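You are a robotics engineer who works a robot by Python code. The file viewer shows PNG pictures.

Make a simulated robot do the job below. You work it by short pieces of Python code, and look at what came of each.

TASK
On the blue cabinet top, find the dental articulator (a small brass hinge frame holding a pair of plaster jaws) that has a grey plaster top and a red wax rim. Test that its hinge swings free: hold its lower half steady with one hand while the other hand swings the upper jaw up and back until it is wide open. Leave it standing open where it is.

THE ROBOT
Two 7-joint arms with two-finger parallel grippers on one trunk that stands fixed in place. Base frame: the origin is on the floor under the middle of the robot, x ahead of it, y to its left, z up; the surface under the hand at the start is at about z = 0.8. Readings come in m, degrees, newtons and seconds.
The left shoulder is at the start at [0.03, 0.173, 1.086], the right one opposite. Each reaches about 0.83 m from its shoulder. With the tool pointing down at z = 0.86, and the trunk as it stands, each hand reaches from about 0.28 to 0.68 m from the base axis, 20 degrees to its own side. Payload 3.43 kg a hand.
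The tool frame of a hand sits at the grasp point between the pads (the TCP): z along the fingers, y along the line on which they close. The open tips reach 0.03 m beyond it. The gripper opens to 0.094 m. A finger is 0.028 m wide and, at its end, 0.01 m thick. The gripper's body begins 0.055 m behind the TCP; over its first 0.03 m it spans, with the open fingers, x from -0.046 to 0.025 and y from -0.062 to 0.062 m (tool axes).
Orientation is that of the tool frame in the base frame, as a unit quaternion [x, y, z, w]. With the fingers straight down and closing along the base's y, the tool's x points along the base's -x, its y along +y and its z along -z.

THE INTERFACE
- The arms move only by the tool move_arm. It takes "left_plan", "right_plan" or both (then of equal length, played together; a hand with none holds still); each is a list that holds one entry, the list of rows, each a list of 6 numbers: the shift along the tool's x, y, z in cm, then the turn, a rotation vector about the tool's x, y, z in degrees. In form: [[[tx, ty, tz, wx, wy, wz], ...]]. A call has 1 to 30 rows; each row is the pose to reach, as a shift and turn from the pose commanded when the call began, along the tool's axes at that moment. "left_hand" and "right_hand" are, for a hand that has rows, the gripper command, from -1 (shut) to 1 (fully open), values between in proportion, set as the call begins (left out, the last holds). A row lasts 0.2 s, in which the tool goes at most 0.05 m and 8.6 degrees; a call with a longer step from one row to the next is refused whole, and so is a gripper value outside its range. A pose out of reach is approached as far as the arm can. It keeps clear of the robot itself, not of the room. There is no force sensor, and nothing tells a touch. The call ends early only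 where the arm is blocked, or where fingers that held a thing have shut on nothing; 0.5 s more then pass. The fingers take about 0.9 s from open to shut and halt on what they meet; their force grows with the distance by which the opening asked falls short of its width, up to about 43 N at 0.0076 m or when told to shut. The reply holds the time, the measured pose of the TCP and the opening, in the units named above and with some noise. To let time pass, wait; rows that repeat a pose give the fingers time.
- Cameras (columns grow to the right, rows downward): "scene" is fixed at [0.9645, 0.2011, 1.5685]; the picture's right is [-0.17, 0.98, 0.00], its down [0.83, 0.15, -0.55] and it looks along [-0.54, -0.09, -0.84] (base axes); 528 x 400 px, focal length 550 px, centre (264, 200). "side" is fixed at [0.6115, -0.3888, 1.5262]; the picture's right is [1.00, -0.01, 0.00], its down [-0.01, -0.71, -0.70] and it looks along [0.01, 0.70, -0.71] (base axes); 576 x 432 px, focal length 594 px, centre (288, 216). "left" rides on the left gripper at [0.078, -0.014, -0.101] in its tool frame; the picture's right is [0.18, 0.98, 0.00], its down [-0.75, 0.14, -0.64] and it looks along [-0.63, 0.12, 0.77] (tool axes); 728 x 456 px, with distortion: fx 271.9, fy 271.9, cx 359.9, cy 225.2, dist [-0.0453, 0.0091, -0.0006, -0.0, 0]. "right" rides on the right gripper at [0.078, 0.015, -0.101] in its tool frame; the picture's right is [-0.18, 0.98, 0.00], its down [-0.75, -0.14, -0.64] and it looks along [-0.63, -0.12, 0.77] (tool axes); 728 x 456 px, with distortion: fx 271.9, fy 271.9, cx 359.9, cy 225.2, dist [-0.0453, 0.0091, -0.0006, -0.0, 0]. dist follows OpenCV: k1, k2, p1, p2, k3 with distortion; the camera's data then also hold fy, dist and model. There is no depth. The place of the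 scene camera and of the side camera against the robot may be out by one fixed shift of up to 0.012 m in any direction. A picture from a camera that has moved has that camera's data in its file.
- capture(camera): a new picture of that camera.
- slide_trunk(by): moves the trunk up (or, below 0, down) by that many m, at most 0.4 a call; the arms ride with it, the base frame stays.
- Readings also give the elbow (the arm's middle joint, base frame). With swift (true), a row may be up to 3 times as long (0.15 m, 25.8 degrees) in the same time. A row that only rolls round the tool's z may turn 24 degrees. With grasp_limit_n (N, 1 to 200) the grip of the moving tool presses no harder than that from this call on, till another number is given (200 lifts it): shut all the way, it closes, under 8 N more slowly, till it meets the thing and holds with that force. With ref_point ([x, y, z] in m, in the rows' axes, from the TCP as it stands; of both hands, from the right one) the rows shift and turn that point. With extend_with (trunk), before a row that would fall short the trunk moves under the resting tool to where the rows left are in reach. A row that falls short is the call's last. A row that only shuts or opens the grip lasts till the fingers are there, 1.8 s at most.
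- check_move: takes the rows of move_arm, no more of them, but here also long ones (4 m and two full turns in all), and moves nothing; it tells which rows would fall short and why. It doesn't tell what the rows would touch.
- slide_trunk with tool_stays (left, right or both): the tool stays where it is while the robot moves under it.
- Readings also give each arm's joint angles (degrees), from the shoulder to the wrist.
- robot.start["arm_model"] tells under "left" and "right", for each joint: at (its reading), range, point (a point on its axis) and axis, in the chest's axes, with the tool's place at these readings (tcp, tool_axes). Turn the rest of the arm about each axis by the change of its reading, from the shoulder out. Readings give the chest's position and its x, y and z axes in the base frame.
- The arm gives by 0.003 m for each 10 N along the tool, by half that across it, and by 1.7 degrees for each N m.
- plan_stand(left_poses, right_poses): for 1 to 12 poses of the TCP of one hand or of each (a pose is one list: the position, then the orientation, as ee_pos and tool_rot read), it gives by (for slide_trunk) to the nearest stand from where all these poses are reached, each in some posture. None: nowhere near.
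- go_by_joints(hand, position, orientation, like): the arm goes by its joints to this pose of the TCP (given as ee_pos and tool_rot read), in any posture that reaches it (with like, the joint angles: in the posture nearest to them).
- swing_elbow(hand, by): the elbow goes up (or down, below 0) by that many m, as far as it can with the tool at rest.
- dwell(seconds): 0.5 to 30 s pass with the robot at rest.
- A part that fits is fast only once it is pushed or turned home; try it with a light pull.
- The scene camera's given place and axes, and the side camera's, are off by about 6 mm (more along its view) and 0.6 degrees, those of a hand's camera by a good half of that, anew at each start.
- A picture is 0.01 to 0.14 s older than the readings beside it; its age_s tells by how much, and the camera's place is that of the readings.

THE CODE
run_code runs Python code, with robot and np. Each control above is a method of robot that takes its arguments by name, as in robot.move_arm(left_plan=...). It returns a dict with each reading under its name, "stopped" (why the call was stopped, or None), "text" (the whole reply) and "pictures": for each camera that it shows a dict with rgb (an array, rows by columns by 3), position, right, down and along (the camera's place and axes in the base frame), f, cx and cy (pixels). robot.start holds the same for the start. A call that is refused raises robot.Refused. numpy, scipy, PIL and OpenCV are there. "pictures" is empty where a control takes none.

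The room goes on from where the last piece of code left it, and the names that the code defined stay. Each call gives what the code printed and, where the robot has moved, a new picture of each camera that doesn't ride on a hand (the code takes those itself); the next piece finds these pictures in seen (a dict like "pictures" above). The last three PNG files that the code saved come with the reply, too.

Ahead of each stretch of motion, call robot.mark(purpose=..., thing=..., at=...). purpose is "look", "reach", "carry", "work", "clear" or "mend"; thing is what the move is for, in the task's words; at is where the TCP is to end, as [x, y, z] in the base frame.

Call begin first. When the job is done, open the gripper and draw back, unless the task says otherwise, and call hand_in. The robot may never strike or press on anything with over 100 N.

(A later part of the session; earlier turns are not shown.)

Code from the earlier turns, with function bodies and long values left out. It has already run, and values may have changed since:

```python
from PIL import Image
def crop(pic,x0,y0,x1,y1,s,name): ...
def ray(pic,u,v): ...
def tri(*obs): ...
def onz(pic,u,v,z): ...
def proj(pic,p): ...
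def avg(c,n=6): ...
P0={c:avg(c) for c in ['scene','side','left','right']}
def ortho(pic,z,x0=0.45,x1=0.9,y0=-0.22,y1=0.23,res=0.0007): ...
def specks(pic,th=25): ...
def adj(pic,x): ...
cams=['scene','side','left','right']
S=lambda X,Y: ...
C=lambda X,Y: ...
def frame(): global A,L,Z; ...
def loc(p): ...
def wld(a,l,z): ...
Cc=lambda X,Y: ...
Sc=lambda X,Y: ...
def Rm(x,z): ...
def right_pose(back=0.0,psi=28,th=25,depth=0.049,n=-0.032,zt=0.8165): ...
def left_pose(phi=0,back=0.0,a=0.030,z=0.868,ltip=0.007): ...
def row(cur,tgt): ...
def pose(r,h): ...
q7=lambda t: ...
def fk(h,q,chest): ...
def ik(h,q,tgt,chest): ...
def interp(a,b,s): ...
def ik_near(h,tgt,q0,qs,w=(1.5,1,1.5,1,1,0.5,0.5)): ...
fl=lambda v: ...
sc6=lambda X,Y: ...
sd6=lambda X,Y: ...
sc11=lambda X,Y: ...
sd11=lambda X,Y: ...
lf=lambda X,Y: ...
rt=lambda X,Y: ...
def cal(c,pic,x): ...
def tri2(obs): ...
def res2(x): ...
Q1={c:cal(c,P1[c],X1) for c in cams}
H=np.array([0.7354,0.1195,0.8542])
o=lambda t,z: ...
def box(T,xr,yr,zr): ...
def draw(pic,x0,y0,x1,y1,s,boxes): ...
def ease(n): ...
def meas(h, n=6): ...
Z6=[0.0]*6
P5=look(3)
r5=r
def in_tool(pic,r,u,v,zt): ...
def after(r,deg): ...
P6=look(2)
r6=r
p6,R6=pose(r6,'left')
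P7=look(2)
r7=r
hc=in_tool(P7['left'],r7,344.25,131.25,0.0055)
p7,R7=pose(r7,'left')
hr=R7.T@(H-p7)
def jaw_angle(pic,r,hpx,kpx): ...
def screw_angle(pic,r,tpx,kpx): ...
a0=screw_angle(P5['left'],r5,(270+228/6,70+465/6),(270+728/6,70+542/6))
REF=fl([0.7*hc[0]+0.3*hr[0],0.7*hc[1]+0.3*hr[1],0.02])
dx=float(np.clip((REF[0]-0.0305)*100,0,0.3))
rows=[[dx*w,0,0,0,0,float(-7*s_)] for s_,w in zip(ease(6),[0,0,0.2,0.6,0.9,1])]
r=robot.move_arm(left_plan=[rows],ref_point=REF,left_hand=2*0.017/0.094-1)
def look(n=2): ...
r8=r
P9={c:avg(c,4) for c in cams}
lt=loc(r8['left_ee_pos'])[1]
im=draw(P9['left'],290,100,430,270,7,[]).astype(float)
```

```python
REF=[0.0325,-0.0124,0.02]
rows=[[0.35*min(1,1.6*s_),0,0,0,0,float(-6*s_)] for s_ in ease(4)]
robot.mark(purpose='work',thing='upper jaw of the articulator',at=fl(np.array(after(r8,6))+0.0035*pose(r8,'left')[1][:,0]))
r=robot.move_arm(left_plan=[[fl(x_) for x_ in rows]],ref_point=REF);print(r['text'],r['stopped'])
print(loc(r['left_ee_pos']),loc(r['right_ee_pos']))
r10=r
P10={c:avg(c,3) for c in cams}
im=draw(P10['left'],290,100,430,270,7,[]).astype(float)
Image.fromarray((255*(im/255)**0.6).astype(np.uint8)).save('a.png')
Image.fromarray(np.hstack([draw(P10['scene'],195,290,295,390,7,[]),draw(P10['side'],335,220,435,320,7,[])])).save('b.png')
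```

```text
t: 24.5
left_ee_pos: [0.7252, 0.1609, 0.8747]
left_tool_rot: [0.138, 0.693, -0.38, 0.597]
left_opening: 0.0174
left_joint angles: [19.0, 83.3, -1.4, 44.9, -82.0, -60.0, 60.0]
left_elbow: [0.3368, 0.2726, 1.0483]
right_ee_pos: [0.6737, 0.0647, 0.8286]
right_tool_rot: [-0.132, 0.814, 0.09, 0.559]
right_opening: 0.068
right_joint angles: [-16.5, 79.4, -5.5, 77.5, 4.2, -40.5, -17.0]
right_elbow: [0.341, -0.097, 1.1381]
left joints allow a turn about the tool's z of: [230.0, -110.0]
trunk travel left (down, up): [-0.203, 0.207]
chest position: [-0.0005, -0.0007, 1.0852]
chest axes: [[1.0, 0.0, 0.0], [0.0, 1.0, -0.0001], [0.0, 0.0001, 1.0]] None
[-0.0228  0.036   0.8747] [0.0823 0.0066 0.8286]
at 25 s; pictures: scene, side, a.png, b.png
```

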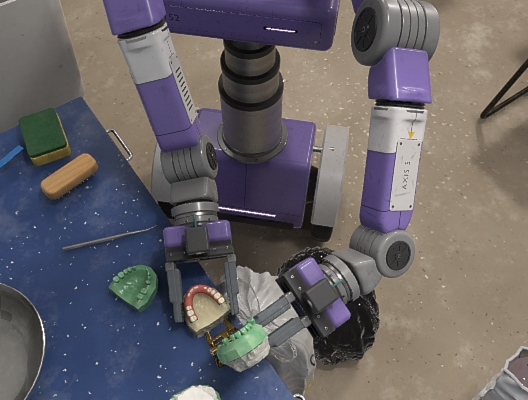

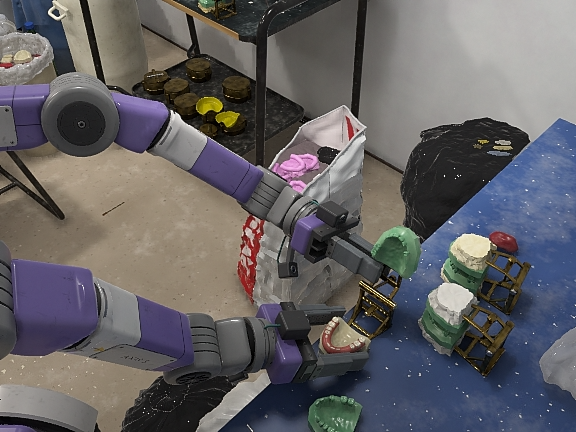

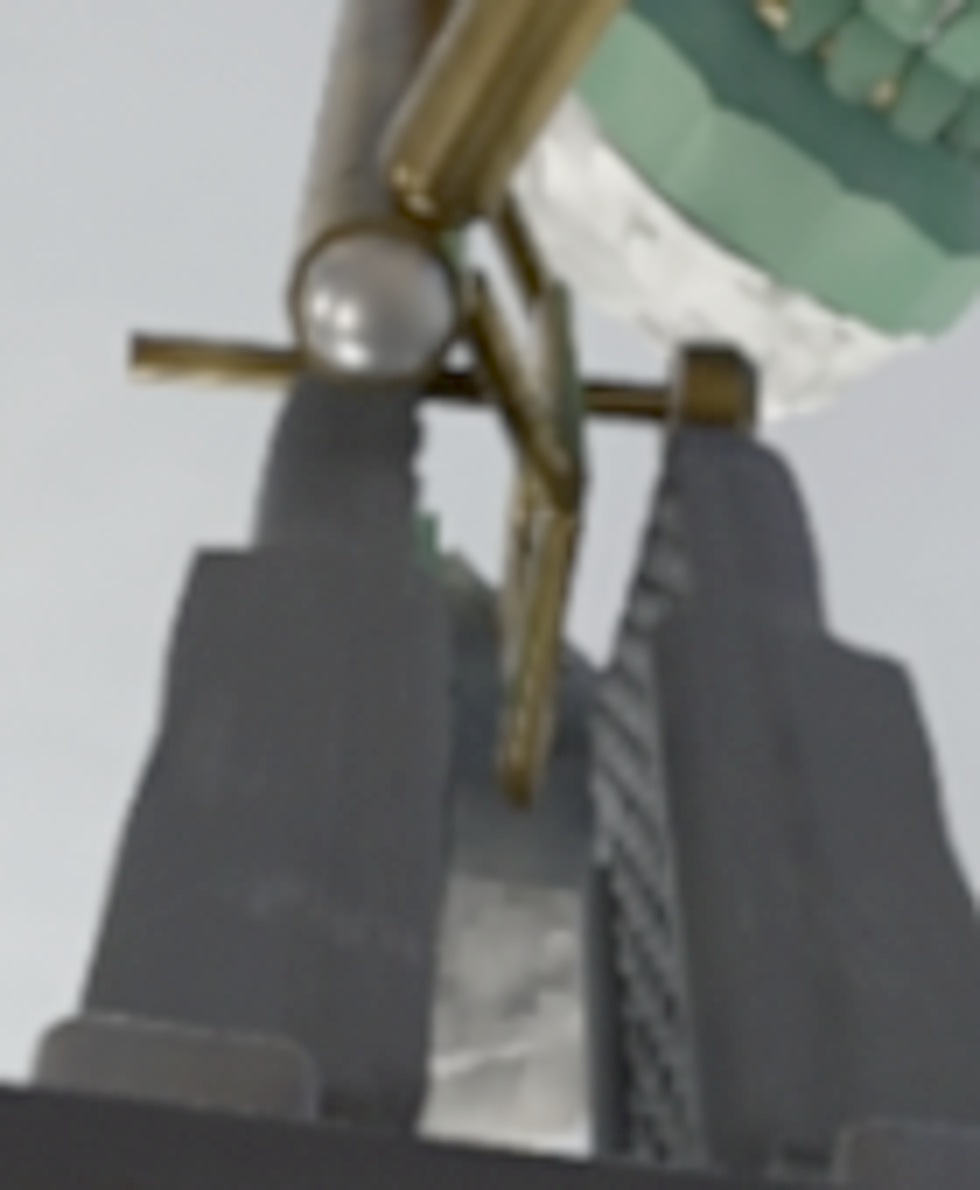

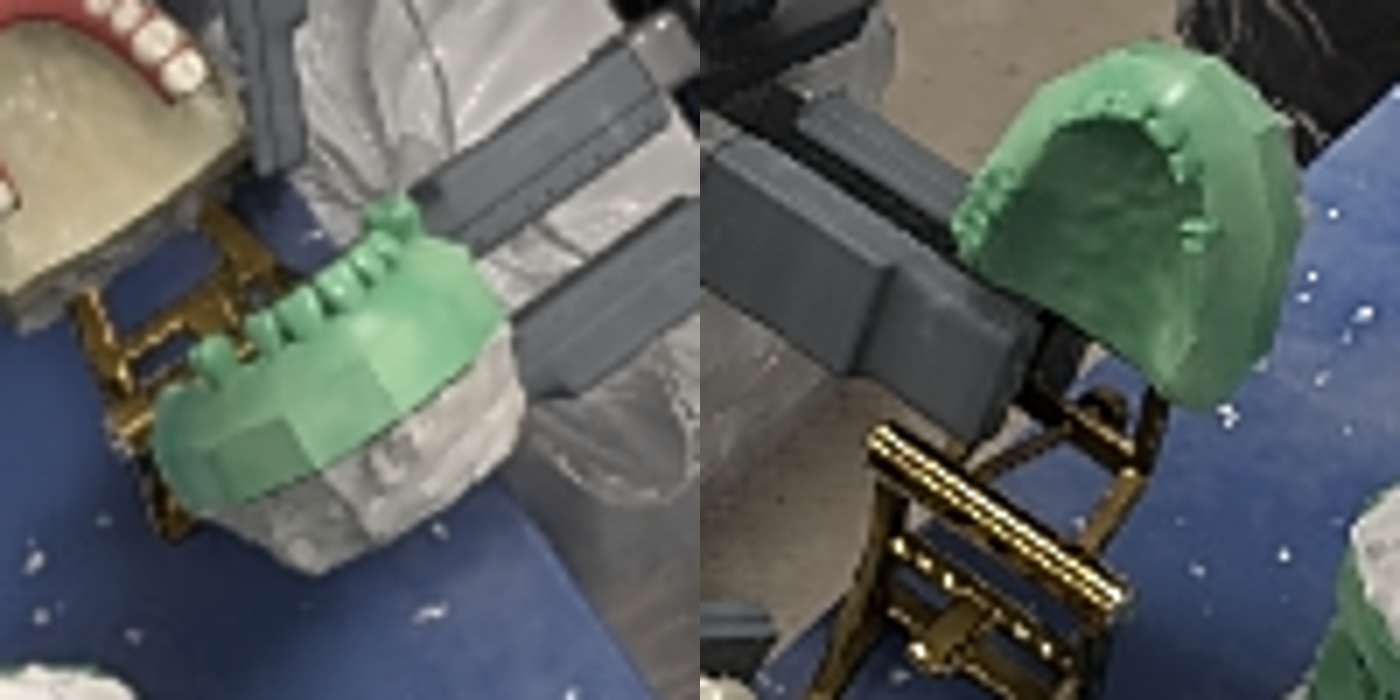

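```python
z7=lambda X,Y:(290+X/7,100+Y/7)
lt=loc(r10['left_ee_pos'])[1]
hc=in_tool(P10['left'],r10,*z7(378,303),lt-0.0295);hr=pose(r10,'left')[1].T@(H-pose(r10,'left')[0]);print(hc,hr)
print('jaw',screw_angle(P10['left'],r10,z7(132,355),z7(712,402))-a0)
print('rail bend',in_tool(P10['left'],r10,*z7(562,508),lt-0.0165),'rail end',in_tool(P10['left'],r10,*z7(518,800),lt-0.0105))
print('finger corners',in_tool(P10['left'],r10,*z7(672,428),0.0296),in_tool(P10['left'],r10,*z7(418,382),0.0296))
R=pose(r10,'left')[1];print('hand',np.degrees(np.arctan2(-R[:,0]@Z,-R[:,0]@A)))
print('white one',loc(tri((Q1['side'],450,297),(Q1['scene'],197,401))[0]),loc(onz(Q1['side'],450,297,0.88)),'cream one',loc(onz(Q1['side'],473,245,0.88)))
```

```text
[ 0.0288 -0.0117  0.0065] [ 0.0274 -0.0139  0.036 ]
jaw 115.44374312595512
rail bend [0.0098 0.0042 0.0195] rail end [-0.0223  0.0071  0.0255]
finger corners [0.0129 0.0126 0.0296] [ 0.0131 -0.0076  0.0296]
hand 111.21510805662334
white one [-0.0449 -0.0825  0.88  ] [-0.0451 -0.0837  0.88  ] cream one [-0.1474 -0.0576  0.88  ]
at 25 s; pictures: none, as the robot has not moved
```

```python
REF=[0.0284,-0.0135,0.02]
rows=[[0,0,0,0,0,float(-8*s_)] for s_ in ease(4)]
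robot.mark(purpose='work',thing='upper jaw of the articulator',at=after(r10,8))
r=robot.move_arm(left_plan=[rows],ref_point=REF);print(r['text'],r['stopped'])
print(loc(r['left_ee_pos']),loc(r['right_ee_pos']))
r11=r
P11={c:avg(c,3) for c in ['right','left','side','scene']}
im=draw(P11['left'],290,100,430,270,7,[]).astype(float)
Image.fromarray((255*(im/255)**0.6).astype(np.uint8)).save('a.png')
Image.fromarray(np.hstack([draw(P11['scene'],195,290,295,390,7,[]),draw(P11['side'],335,220,435,320,7,[])])).save('b.png')
```

```text
t: 25.6
left_ee_pos: [0.726, 0.1624, 0.8726]
left_tool_rot: [0.091, 0.702, -0.42, 0.568]
left_opening: 0.0174
left_joint angles: [19.1, 84.1, -1.6, 43.3, -82.5, -59.9, 68.9]
left_elbow: [0.3365, 0.2717, 1.0469]
right_ee_pos: [0.6737, 0.0647, 0.8286]
right_tool_rot: [-0.132, 0.813, 0.091, 0.559]
right_opening: 0.068
right_joint angles: [-16.5, 79.4, -5.5, 77.5, 4.2, -40.5, -17.0]
right_elbow: [0.341, -0.097, 1.1381]
left joints allow a turn about the tool's z of: [240.0, -100.0]
trunk travel left (down, up): [-0.203, 0.207]
chest position: [-0.0006, -0.0008, 1.0853]
chest axes: [[1.0, 0.0, 0.0001], [0.0, 1.0, 0.0], [-0.0001, 0.0, 1.0]] None
[-0.0245  0.0365  0.8726] [0.0823 0.0066 0.8286]
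at 26 s; pictures: scene, side, a.png, b.png
```

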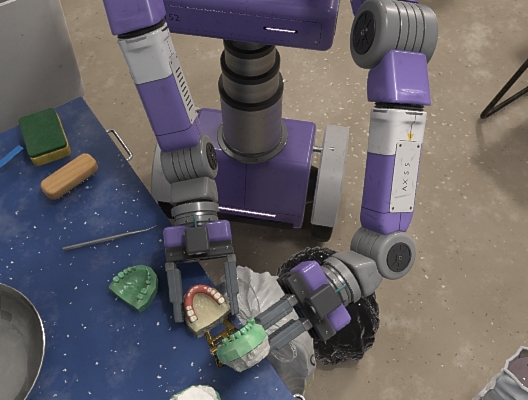

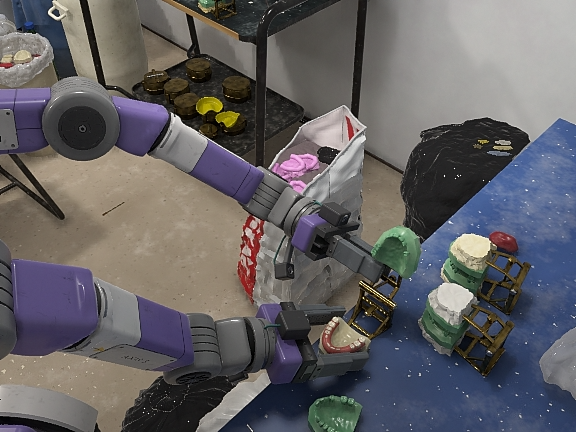

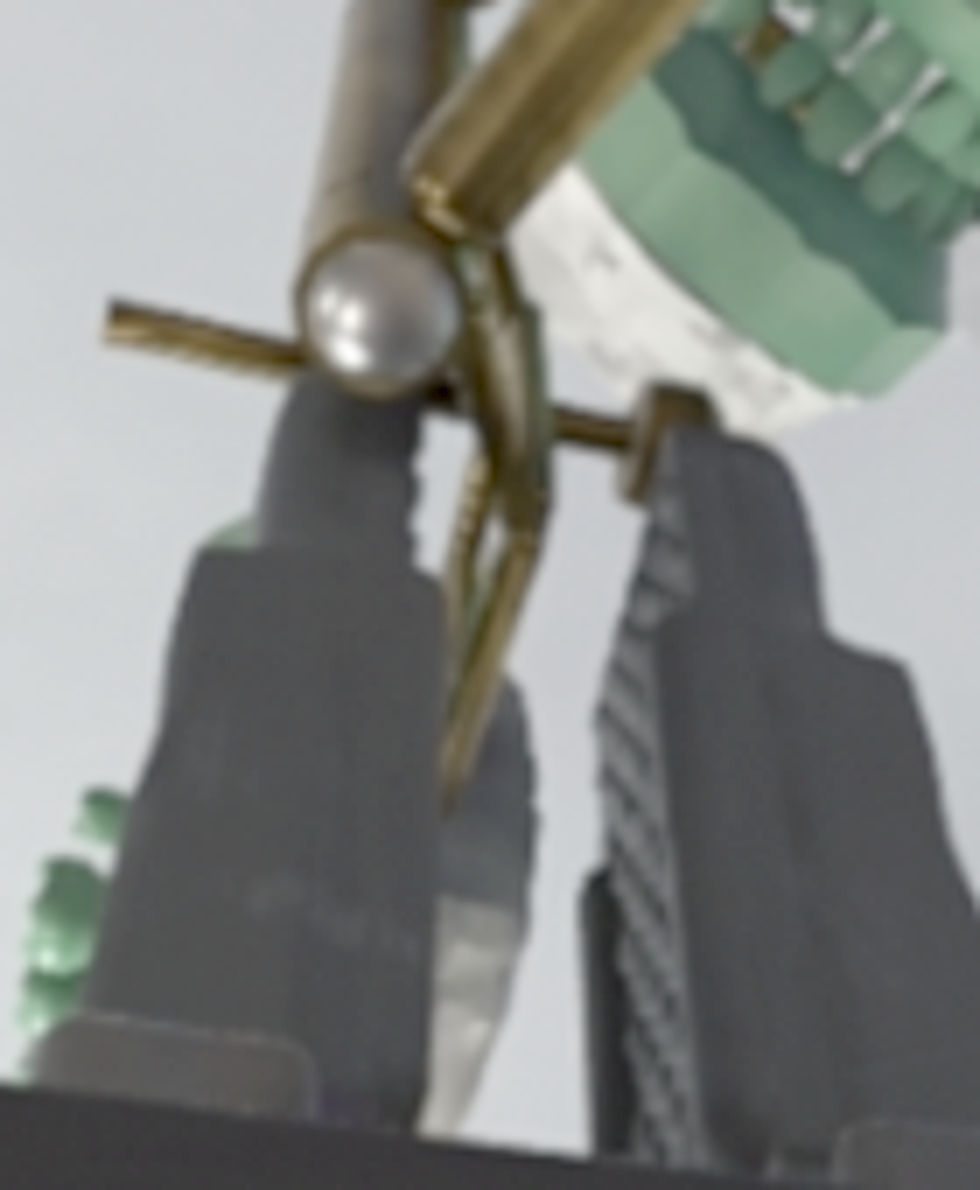

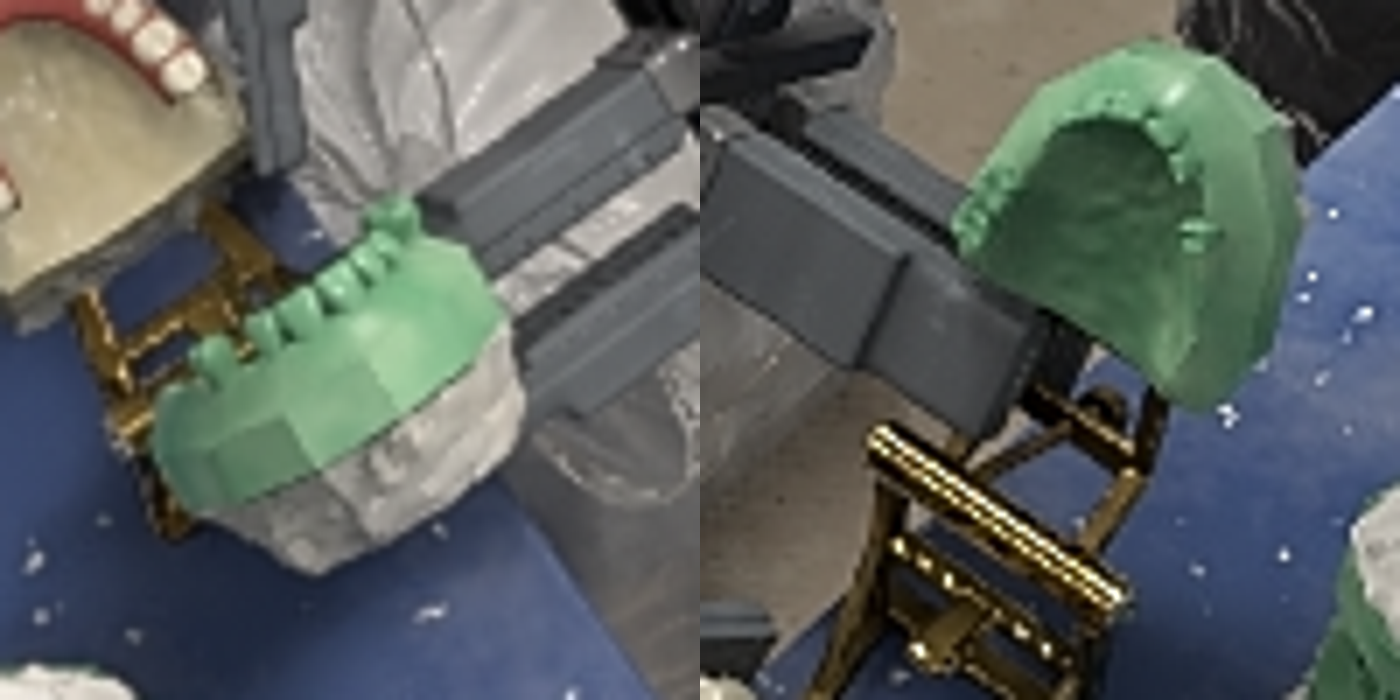

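```python
p,R=pose(r11,'left')
rows=[[0,0,float(-12*s_),0,0,0] for s_ in ease(8)]
ck=robot.check_move(left_plan=[rows]);print(ck['text'])
assert 'every row is in reach' in ck['text']
robot.mark(purpose='clear',thing='upper jaw of the articulator',at=fl(p-0.12*R[:,2]))
r=robot.move_arm(left_plan=[rows]);print(r['stopped'],loc(r['left_ee_pos']),r['right_opening'])
if r['stopped'] is None:
    robot.mark(purpose='clear',thing='lower half of the articulator',at=fl(r['right_ee_pos']))
    r=robot.move_arm(right_plan=[[Z6]],left_plan=[[Z6]],right_hand=1,left_hand=1);print(r['text'],r['stopped'])
r12=r;P12=look(2)
```

```text
every row is in reach
None [-0.0251  0.1568  0.8725] 0.068
t: 28.8
left_ee_pos: [0.6395, 0.2463, 0.8726]
left_tool_rot: [0.091, 0.702, -0.42, 0.568]
left_opening: 0.0939
left_joint angles: [28.8, 70.2, -3.5, 69.2, -83.5, -70.4, 56.5]
left_elbow: [0.3073, 0.3437, 1.1047]
right_ee_pos: [0.6737, 0.0647, 0.8286]
right_tool_rot: [-0.132, 0.813, 0.091, 0.559]
right_opening: 0.0941
right_joint angles: [-16.5, 79.4, -5.5, 77.5, 4.2, -40.5, -17.0]
right_elbow: [0.341, -0.097, 1.1381]
left joints allow a turn about the tool's z of: [230.0, -110.0]
right joints allow a turn about the tool's z of: [290.0, -250.0]
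trunk travel left (down, up): [-0.203, 0.207]
chest position: [-0.0005, -0.0008, 1.0852]
chest axes: [[1.0, 0.0, 0.0], [0.0, 1.0, 0.0], [0.0, 0.0, 1.0]] None
at 29 s; pictures: scene, side, a.png, b.png, c.png
```

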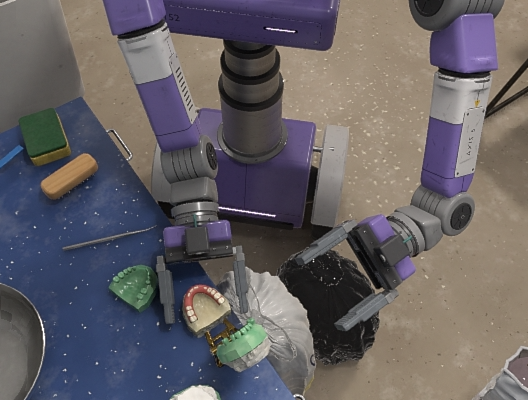

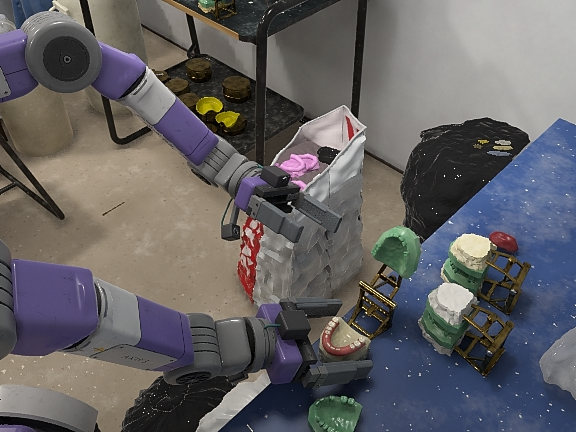

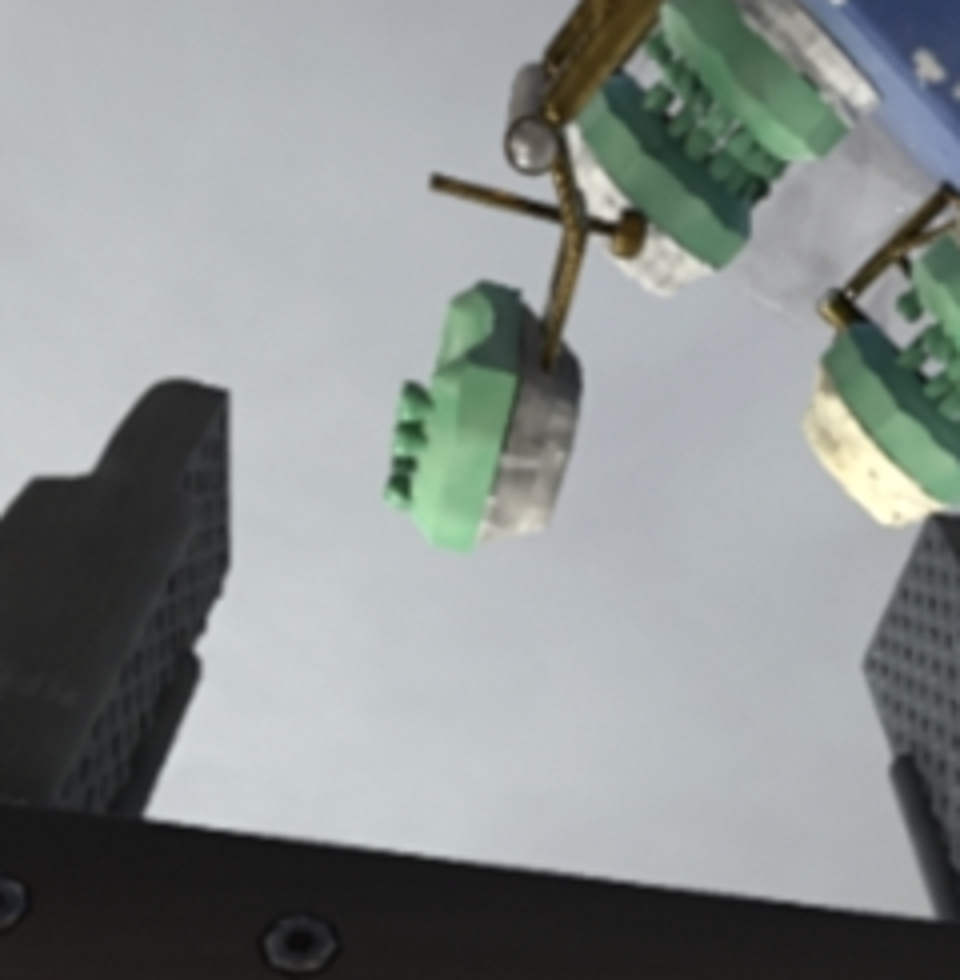

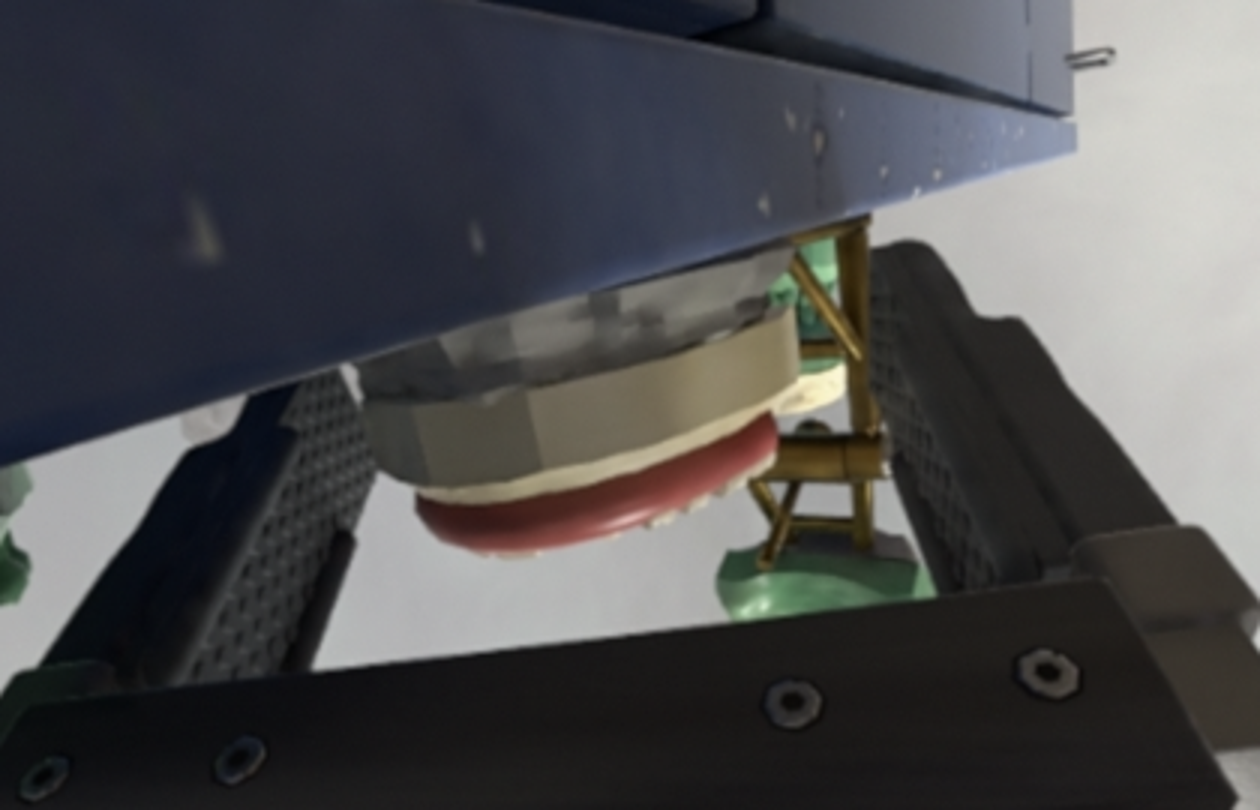

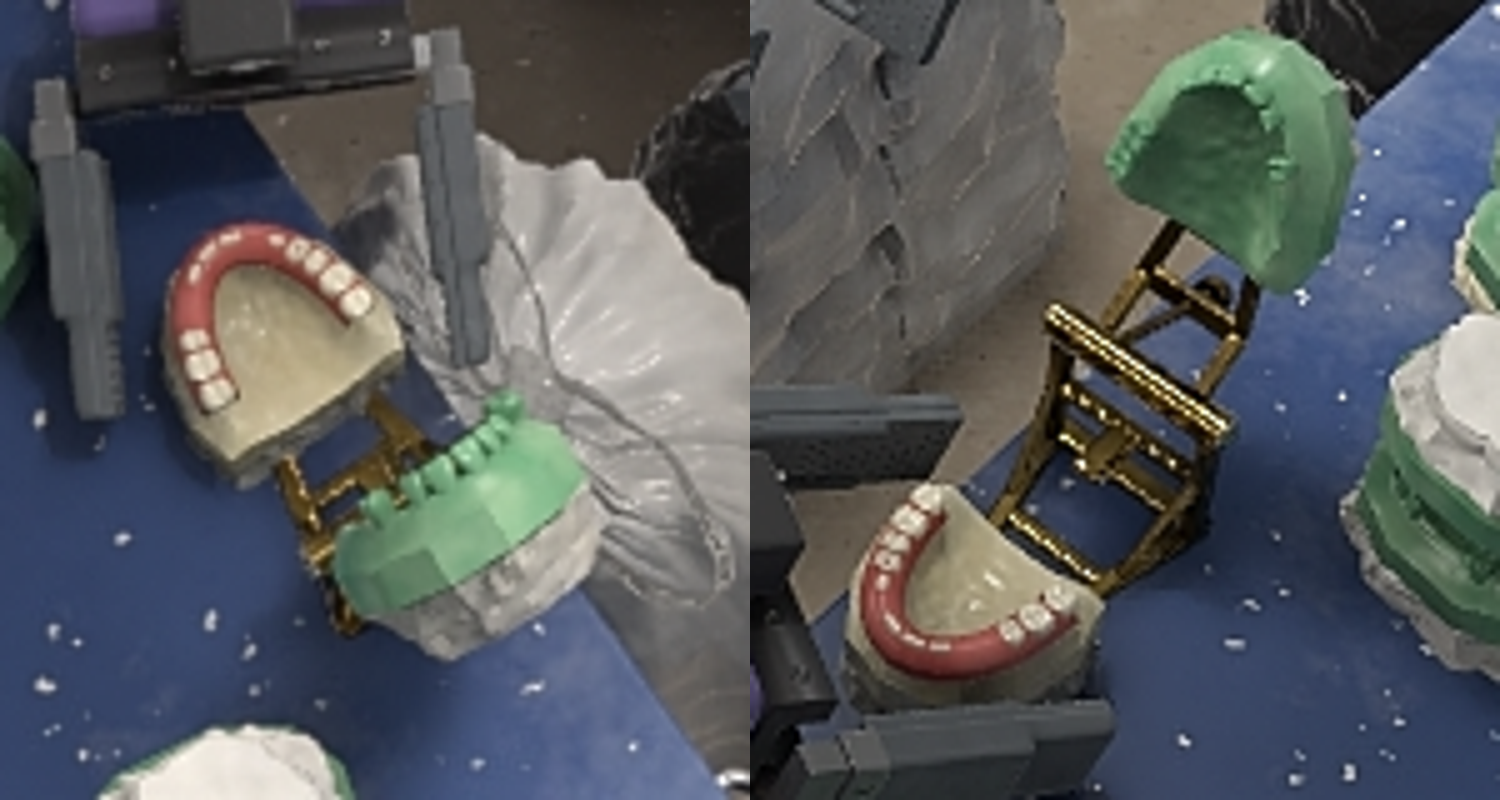

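```python
c0=pose(r12,'right');p,R=c0
path=[(p-0.14*s_*R[:,2]+0.04*s_**2*Z,R) for s_ in ease(9)]
rows=[row(c0,t) for t in path]
ck=robot.check_move(right_plan=[rows]);print(ck['text'])
assert 'every row is in reach' in ck['text']
robot.mark(purpose='clear',thing='lower half of the articulator',at=fl(path[-1][0]))
r=robot.move_arm(right_plan=[rows]);print(r['stopped'],r['right_ee_pos'],r['left_ee_pos'])
P13={c:avg(c,2) for c in cams}
Image.fromarray(np.hstack([draw(P0['side'],288,210,576,432,3,[]),draw(P13['side'],288,210,576,432,3,[])])).save('a.png')
Image.fromarray(np.hstack([draw(P0['scene'],0,90,300,400,2,[]),draw(P13['scene'],0,90,300,400,2,[])])).save('b.png')
```

```text
every row is in reach
None [0.5489, 0.024, 0.919] [0.6395, 0.2463, 0.8725]
at 31 s; pictures: scene, side, a.png, b.png
```

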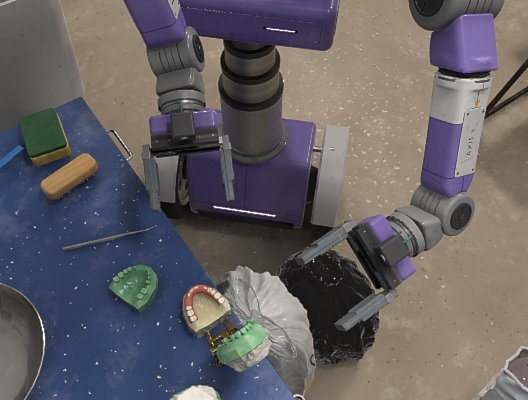

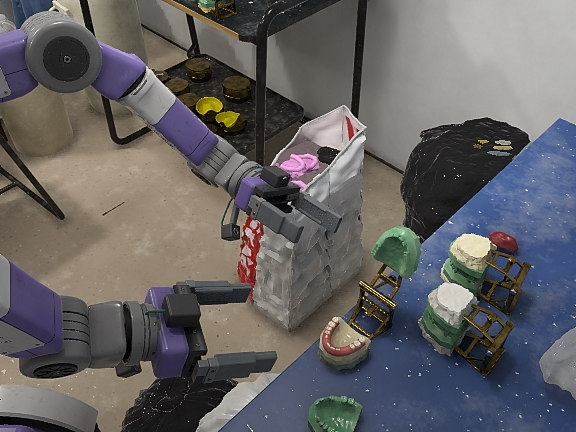

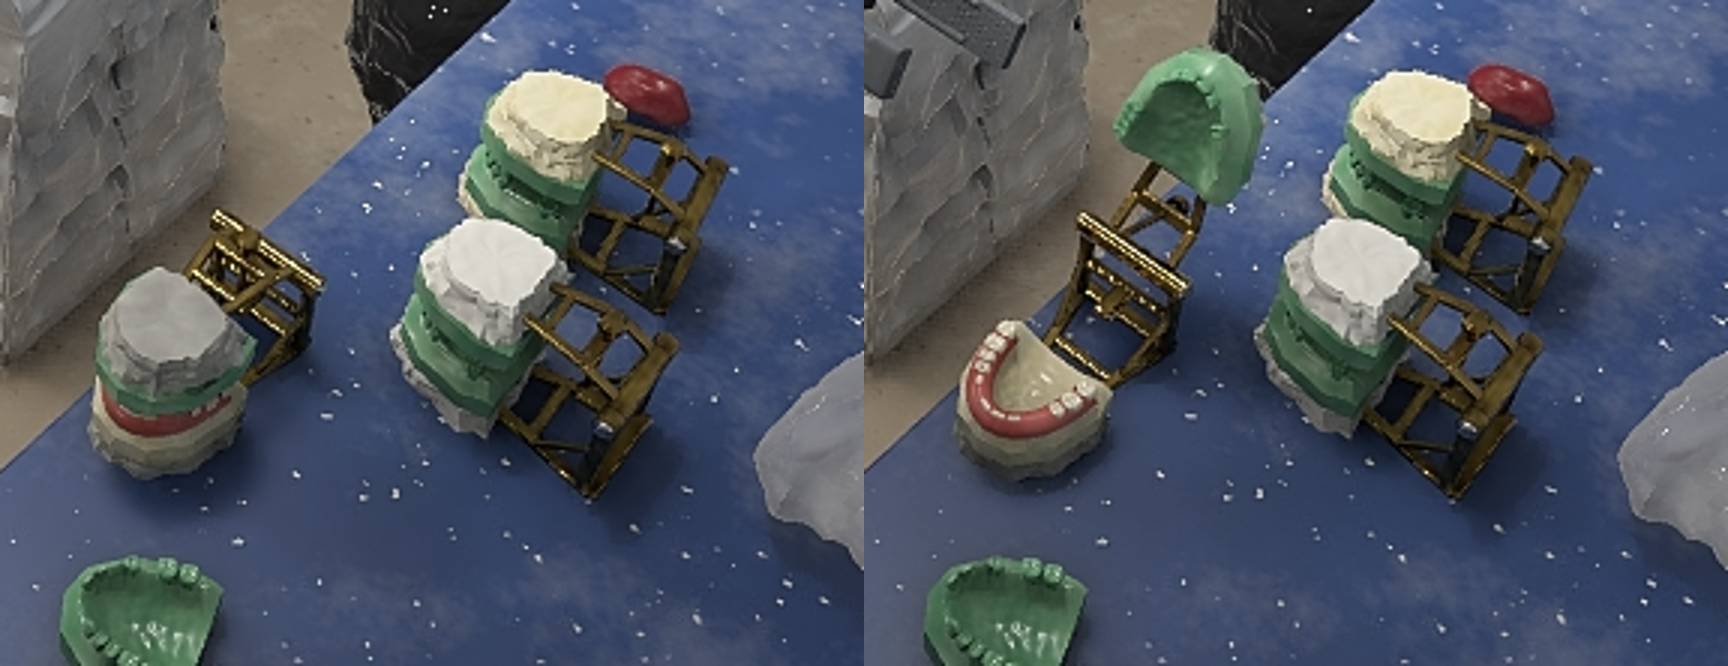

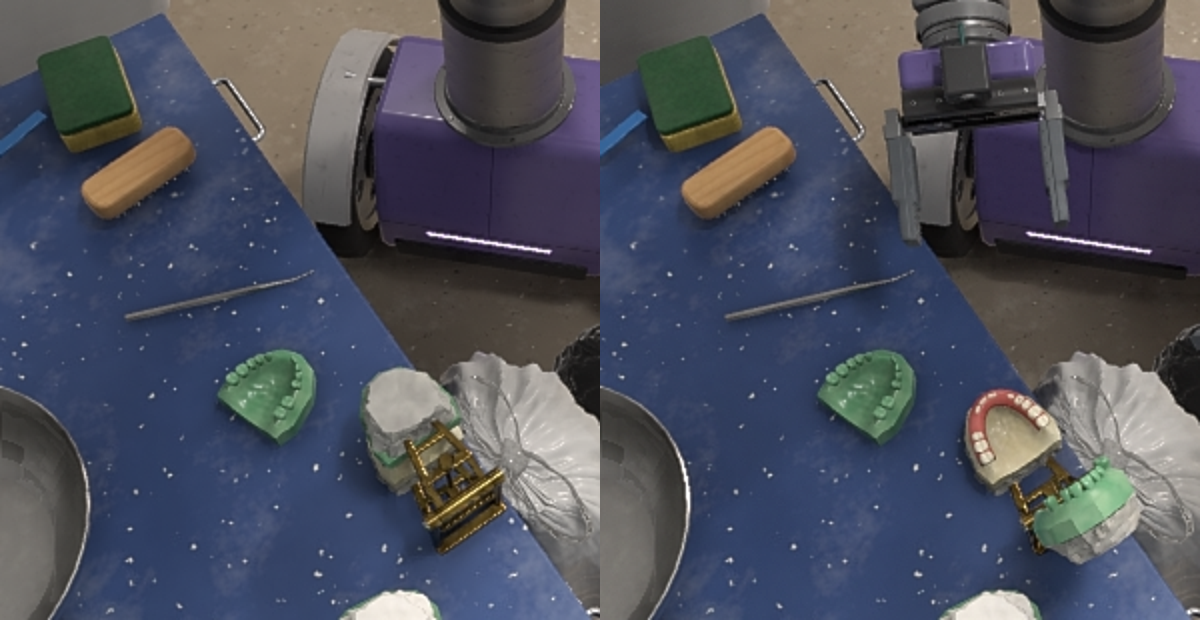

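Request:
hand_in()

```text
Handed in.
```

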